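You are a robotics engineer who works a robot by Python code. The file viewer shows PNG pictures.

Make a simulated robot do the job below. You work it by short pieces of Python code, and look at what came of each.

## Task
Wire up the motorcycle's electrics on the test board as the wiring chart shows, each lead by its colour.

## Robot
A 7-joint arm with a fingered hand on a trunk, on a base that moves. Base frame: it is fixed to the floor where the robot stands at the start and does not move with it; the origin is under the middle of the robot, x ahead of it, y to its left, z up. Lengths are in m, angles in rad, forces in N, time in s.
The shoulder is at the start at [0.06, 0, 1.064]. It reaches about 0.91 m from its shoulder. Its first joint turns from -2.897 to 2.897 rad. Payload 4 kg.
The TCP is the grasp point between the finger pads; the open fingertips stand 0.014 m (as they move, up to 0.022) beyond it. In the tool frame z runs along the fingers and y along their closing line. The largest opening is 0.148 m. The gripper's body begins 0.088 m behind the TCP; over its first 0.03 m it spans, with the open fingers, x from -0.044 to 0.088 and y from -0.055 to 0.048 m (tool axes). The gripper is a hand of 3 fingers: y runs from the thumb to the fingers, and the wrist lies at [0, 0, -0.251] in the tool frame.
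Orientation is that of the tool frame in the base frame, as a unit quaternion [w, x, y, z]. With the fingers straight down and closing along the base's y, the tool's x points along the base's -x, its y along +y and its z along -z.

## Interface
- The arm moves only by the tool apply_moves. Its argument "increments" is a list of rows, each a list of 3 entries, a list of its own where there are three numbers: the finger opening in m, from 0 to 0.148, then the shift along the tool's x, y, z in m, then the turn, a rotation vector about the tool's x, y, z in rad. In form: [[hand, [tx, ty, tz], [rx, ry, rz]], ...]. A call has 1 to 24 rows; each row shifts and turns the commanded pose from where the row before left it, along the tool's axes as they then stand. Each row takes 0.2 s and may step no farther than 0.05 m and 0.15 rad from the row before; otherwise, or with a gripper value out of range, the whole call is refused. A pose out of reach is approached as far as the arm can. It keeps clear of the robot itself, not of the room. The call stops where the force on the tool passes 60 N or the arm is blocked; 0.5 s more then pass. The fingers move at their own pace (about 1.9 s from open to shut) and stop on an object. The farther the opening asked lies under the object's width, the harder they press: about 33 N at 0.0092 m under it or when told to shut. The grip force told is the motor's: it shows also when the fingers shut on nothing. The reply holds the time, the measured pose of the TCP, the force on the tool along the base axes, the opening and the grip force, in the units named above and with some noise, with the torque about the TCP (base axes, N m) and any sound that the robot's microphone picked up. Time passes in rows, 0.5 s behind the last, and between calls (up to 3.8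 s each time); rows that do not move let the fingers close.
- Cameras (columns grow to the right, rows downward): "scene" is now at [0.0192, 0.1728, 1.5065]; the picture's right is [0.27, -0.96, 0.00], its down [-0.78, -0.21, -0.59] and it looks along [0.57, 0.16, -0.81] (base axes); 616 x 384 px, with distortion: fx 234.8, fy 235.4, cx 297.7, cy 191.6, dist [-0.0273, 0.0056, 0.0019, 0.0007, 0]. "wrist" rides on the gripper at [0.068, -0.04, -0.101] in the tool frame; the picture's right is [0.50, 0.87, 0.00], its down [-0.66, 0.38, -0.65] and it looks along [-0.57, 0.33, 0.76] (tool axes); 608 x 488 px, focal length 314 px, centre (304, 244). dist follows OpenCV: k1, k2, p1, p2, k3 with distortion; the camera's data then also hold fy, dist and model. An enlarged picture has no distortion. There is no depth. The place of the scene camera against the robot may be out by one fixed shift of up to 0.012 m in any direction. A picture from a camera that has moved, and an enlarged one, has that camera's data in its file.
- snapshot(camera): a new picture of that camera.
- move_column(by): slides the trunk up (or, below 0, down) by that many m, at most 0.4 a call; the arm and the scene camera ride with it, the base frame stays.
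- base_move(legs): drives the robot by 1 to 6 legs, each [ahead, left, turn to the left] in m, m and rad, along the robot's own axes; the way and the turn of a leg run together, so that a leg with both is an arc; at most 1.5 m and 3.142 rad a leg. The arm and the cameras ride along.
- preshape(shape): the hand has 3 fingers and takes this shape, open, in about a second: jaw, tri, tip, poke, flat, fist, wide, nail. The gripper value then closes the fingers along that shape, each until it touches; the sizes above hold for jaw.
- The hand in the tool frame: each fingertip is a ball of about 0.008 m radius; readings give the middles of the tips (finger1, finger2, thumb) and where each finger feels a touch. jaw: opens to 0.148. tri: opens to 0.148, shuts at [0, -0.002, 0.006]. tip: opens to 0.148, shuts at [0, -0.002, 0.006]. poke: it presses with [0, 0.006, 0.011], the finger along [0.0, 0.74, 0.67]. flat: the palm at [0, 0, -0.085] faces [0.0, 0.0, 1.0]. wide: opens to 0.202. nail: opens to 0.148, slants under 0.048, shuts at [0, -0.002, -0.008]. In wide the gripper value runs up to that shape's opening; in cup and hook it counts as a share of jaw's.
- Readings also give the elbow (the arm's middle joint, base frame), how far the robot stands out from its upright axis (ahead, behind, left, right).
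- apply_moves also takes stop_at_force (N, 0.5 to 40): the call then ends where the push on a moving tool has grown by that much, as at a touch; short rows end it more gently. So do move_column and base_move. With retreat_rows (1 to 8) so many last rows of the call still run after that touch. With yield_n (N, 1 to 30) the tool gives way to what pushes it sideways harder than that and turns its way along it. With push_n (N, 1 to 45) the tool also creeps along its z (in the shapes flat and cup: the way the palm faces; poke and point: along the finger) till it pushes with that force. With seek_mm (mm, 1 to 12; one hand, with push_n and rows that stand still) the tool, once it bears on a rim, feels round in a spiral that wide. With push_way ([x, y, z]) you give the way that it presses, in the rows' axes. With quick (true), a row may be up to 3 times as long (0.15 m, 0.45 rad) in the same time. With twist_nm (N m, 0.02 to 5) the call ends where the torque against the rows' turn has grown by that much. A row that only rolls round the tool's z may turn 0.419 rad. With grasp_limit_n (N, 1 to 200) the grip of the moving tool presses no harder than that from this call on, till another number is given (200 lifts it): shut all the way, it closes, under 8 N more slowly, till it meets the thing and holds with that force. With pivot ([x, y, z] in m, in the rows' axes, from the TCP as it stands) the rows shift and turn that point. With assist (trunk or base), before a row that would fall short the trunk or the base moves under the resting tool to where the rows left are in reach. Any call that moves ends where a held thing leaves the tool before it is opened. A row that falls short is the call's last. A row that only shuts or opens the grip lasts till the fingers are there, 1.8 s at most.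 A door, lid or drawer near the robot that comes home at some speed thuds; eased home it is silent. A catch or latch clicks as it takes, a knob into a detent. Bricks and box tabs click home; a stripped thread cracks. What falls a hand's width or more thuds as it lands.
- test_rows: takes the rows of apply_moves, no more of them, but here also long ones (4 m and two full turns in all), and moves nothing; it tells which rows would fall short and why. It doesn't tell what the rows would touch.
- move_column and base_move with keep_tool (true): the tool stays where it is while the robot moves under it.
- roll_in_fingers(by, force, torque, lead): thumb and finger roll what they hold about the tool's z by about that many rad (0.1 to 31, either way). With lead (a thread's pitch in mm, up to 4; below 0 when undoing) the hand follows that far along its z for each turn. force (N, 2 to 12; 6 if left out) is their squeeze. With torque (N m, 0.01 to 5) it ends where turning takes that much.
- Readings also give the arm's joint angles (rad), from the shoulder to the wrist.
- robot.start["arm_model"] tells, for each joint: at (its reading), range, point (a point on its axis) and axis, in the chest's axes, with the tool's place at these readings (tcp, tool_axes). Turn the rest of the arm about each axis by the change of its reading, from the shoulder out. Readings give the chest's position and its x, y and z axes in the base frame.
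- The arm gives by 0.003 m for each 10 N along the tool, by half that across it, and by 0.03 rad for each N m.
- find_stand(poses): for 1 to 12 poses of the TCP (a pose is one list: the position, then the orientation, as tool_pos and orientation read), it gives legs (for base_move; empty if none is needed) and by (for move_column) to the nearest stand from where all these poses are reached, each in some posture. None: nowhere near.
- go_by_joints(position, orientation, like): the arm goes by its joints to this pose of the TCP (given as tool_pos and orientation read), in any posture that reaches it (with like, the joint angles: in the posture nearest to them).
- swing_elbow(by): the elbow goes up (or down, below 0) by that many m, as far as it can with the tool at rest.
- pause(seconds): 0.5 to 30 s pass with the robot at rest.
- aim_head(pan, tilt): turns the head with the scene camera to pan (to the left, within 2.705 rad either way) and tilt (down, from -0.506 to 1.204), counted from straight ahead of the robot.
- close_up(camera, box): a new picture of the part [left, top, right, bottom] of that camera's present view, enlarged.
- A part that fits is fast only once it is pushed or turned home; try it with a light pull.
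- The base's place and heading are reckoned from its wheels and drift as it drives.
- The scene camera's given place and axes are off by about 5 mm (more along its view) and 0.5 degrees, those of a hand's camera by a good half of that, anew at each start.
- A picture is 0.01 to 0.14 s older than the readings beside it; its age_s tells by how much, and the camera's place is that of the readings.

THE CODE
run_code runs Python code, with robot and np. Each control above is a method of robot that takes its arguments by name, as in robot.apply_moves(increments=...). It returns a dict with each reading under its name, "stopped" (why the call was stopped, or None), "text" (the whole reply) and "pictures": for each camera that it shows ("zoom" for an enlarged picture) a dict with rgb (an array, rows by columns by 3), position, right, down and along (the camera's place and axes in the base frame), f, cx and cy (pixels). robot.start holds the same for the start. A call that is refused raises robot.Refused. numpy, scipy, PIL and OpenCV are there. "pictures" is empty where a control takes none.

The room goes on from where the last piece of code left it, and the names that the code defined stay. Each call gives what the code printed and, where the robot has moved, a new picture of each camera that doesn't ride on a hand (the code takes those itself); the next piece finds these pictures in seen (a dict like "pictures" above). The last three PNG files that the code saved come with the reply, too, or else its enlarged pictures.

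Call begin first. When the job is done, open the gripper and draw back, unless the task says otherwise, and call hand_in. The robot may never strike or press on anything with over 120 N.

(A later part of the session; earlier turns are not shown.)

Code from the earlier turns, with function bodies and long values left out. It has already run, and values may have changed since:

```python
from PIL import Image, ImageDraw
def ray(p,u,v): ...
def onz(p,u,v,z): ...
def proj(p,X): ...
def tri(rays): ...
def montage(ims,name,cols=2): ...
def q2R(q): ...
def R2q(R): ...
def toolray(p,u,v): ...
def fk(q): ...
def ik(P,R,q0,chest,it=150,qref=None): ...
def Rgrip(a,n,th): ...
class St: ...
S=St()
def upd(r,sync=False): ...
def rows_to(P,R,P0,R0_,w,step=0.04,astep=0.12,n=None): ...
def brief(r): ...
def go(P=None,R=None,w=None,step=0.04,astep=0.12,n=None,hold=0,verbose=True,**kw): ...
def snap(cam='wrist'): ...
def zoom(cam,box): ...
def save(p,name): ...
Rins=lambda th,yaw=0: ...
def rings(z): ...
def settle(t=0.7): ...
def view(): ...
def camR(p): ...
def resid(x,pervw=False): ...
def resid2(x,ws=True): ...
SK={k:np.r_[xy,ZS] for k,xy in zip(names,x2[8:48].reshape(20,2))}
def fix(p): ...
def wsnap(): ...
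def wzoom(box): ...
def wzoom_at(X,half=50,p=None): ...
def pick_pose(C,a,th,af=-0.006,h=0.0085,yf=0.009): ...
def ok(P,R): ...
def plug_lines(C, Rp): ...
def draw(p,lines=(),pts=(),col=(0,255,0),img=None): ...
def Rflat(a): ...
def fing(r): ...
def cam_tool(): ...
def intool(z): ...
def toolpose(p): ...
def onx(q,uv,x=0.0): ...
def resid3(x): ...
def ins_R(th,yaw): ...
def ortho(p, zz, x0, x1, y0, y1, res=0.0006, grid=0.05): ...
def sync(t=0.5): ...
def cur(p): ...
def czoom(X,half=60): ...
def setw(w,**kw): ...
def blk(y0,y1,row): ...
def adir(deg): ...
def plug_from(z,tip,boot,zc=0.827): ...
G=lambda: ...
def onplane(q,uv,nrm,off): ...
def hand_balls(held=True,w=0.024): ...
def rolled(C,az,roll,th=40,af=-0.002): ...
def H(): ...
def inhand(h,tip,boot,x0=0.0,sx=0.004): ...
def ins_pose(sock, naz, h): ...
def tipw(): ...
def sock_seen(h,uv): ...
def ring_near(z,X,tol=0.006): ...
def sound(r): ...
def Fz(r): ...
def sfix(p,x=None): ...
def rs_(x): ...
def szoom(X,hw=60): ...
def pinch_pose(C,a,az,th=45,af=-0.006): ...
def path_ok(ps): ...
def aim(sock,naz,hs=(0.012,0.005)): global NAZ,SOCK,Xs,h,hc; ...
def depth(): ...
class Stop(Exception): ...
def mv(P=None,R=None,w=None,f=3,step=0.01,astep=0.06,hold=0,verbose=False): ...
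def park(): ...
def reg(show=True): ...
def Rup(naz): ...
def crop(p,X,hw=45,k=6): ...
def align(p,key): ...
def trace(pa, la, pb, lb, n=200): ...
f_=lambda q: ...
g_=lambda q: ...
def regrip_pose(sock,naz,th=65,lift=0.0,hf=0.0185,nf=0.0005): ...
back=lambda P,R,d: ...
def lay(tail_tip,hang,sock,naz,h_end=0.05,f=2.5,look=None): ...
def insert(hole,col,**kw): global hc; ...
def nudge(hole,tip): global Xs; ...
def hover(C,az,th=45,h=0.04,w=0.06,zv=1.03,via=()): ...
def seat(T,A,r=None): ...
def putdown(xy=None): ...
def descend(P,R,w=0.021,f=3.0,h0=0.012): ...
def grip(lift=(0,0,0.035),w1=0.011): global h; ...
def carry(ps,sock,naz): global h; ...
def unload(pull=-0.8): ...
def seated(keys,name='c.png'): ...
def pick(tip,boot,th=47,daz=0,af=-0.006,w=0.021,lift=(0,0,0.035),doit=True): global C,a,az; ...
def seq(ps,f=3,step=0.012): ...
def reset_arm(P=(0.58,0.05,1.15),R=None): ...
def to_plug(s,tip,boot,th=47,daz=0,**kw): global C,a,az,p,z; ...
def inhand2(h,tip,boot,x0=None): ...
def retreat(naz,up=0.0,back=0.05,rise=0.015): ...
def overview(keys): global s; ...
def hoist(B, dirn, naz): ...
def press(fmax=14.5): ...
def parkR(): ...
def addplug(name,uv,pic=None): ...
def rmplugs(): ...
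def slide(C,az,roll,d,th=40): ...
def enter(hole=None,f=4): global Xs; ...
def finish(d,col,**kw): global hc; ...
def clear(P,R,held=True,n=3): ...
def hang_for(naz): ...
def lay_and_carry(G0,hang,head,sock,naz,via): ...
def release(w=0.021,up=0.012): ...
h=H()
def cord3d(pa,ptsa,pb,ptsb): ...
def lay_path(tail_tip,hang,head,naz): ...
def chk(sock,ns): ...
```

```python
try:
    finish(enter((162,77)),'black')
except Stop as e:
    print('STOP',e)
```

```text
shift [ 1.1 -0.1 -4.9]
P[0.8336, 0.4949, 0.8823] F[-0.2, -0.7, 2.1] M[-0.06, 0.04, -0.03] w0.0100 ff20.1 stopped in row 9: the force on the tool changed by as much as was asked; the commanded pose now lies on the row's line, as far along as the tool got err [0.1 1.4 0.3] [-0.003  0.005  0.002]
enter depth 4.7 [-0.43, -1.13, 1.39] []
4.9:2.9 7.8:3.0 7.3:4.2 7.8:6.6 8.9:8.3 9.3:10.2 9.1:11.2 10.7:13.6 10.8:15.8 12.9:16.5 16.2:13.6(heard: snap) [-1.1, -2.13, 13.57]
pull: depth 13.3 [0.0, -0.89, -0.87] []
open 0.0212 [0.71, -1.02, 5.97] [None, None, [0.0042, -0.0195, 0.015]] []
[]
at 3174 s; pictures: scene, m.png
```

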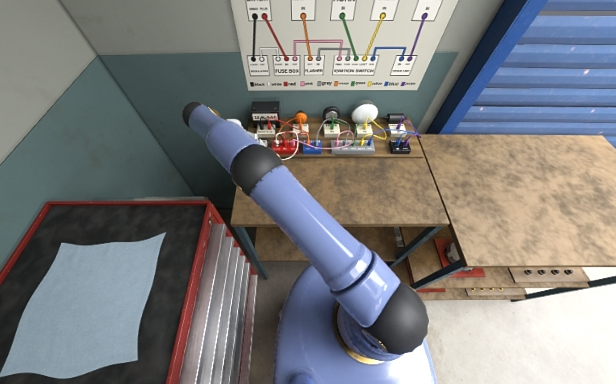

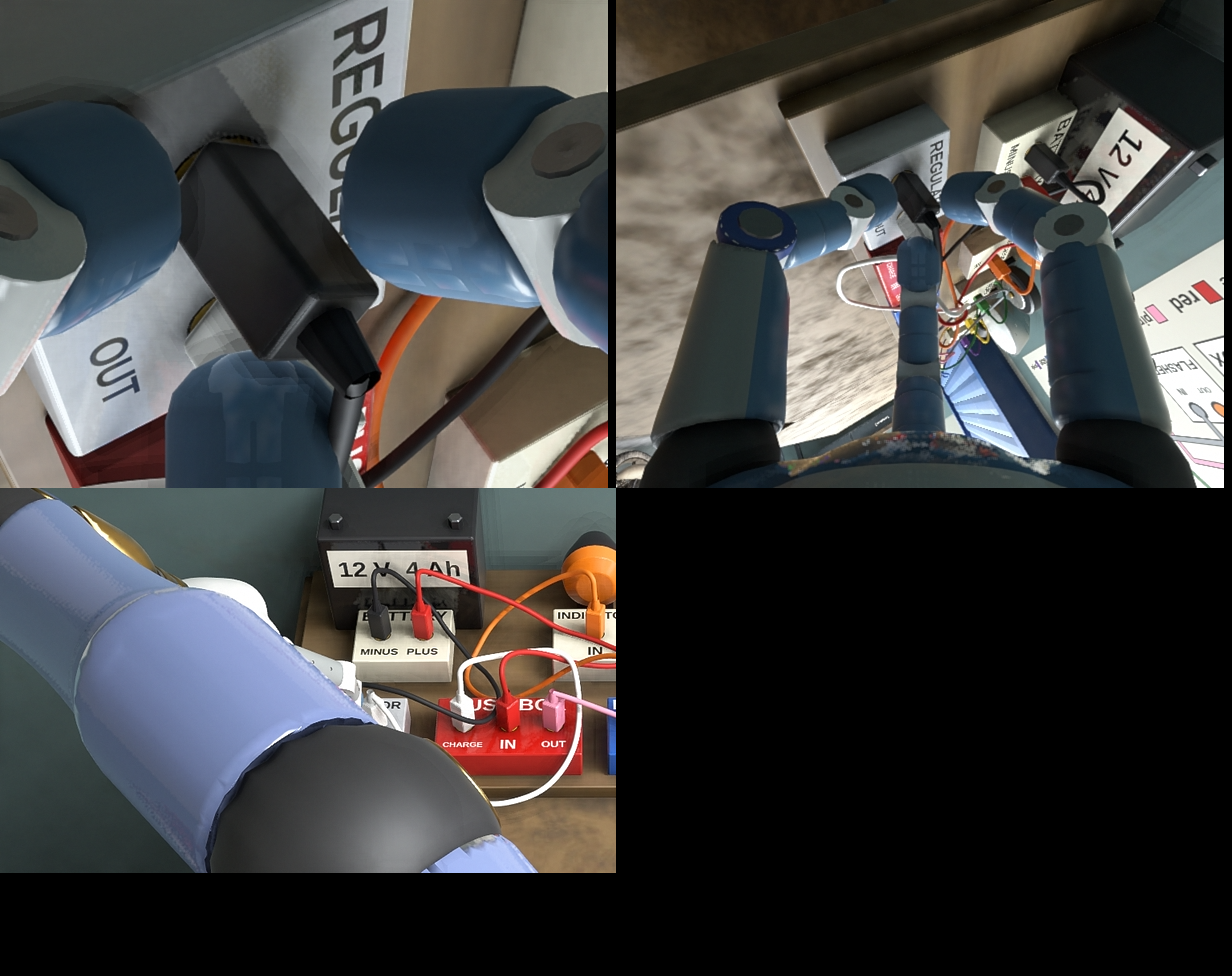

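```python
try:
    retreat(143,back=0.035,rise=0.015); mv([0.68,0.34,1.10],Rins(75,10),step=0.03,astep=0.1,f=3); mv([0.66,0.12,1.12],Rins(75,10),step=0.03,astep=0.1,f=3); parkR()
    robot.pause(seconds=3)
    keys=['earth','regout','charge','fin','fout','flout','flin','feed','turn','ihorn','light','run','spin','spout','minus','plus','ind','horn','head','coil']
    ims=[]
    for i in range(0,20,5):
        seated(keys[i:i+5]); ims.append(np.array(Image.open('c.png').convert('RGB')))
    print([im.shape for im in ims])
    W=max(im.shape[1] for im in ims)
    Image.fromarray(np.vstack([np.pad(im,((0,0),(0,W-im.shape[1]),(0,0))) for im in ims])).save('c.png')
except Stop as e: print('STOP',e)
```

```text
[0.321, 0.291, -0.656, 1.524, 0.51, 1.522, -1.979]
[(252, 1260, 3), (252, 1260, 3), (252, 1260, 3), (252, 1260, 3)]
at 3214 s; pictures: scene, c.png
```

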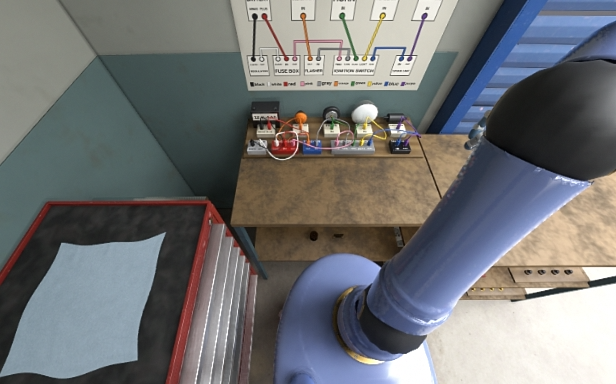

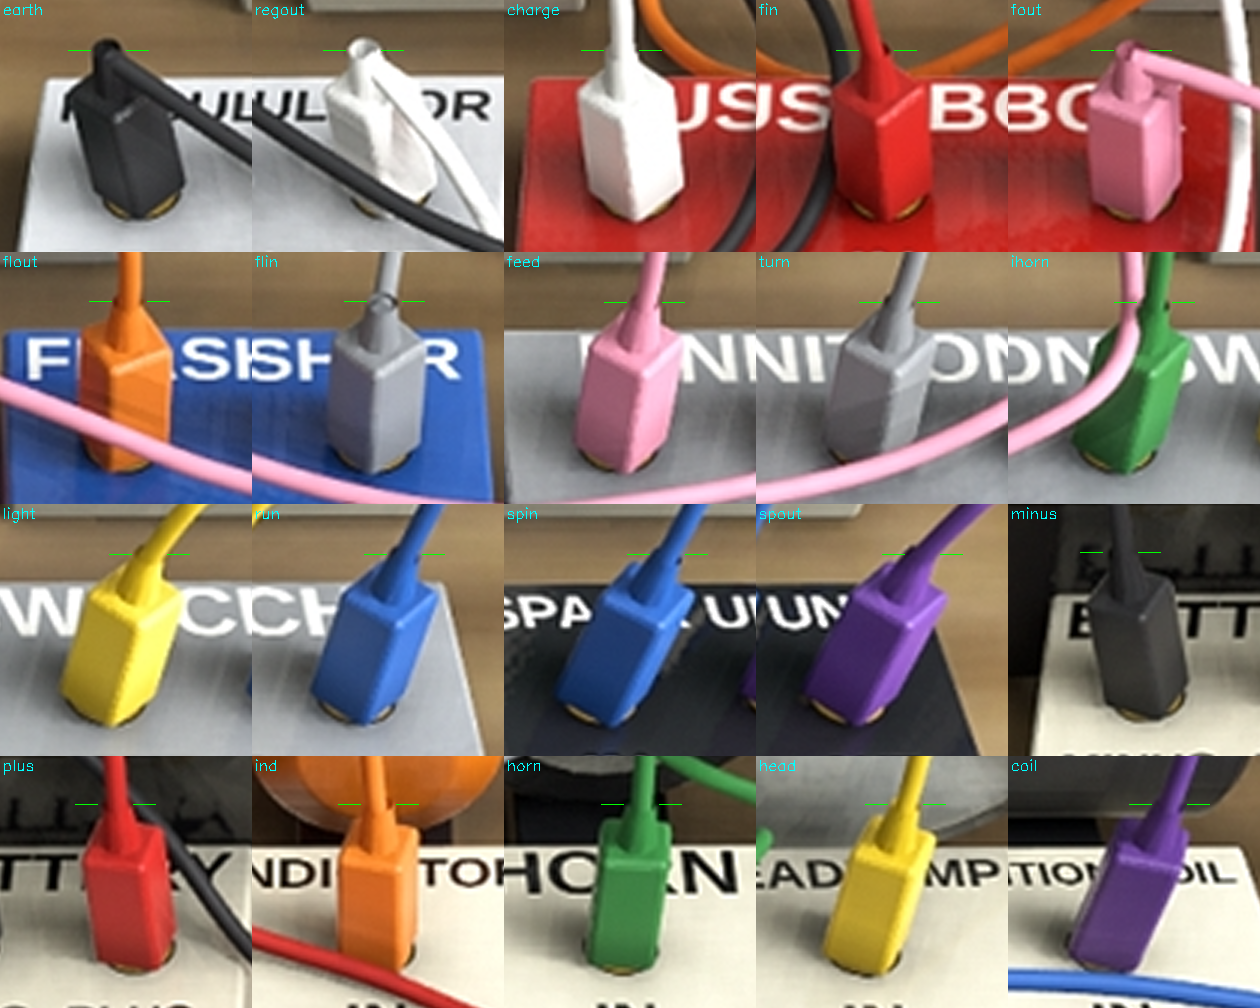

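```python
try:
    mv([0.54,-0.14,1.14],Rins(70,55),w=0.10,step=0.02,f=4,hold=4)
except Stop as e: print('STOP',e)
r=robot.aim_head(pan=0.0,tilt=0.55); robot.pause(seconds=1)
c1=robot.snapshot(camera='scene')['pictures']['scene']
Xa=[1.04,0.17,1.17]
def rawproj(p,X):
    d=np.array(X)-p['position']; zc=d@p['along']; return p['cx']+p['f']*(d@p['right'])/zc, p['cy']+p['f']*(d@p['down'])/zc
u,v=rawproj(c1,Xa); print(u,v)
ch_=zoom('scene',[u-125,v-80,u+125,v+80]); Image.fromarray(ch_['rgb']).resize((1232,int(1232*ch_['rgb'].shape[0]/ch_['rgb'].shape[1])),Image.LANCZOS).save('chart.png')
robot.aim_head(pan=0.0,tilt=1.0); robot.pause(seconds=1); sync()
b1=szoom([0.88,0.35,0.87],48); b2=szoom([0.88,0.04,0.87],54); montage([b1['rgb'],b2['rgb']],'board.png')
print(S.r['text'][-500:])
```

```text
334.84800334970924 164.61554891051136
tips: [[0.0493, 0.0298, 0.0056], [-0.0497, 0.0288, 0.0063], [-0.0003, -0.0573, 0.0063]]
joint angles: [0.433, 0.25, -0.7, 1.515, 0.457, 1.609, -2.103]
elbow: [0.3462, 0.0802, 1.3838]
trunk travel left (down, up): [-0.499, 0.091]
robot x, y, heading: [0.1935, 0.1478, 0.009]
stands out: [0.415, 0.317, 0.329, 0.418]
chest position: [0.194, 0.1492, 1.0636]
chest axes: [[0.9999, 0.0108, 0.0], [-0.0108, 0.9999, 0.0], [0.0, 0.0, 1.0]]
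head pan, tilt: [-0.002, 0.998]
stops so far: 2, the hardest at 64 N
at 3223 s; pictures: scene, chart.png, board.png
```

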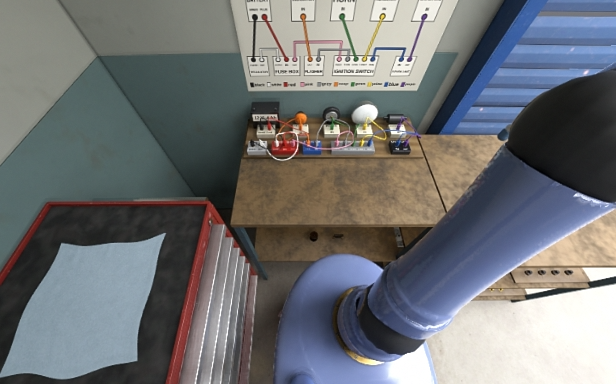

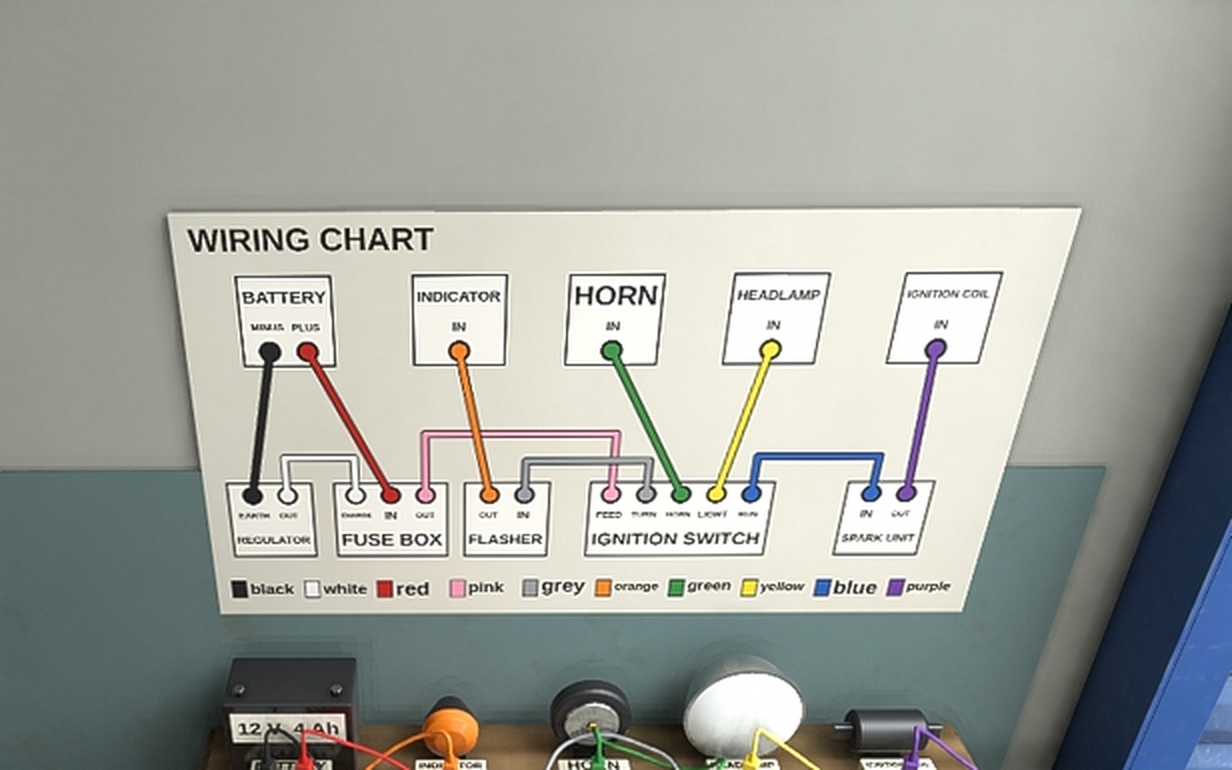

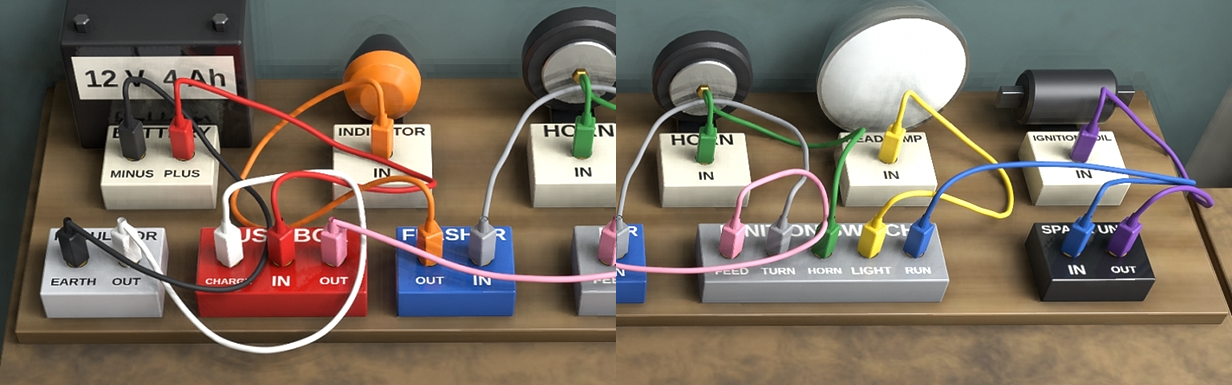

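Request:
hand_in()

```text
Handed in.
```

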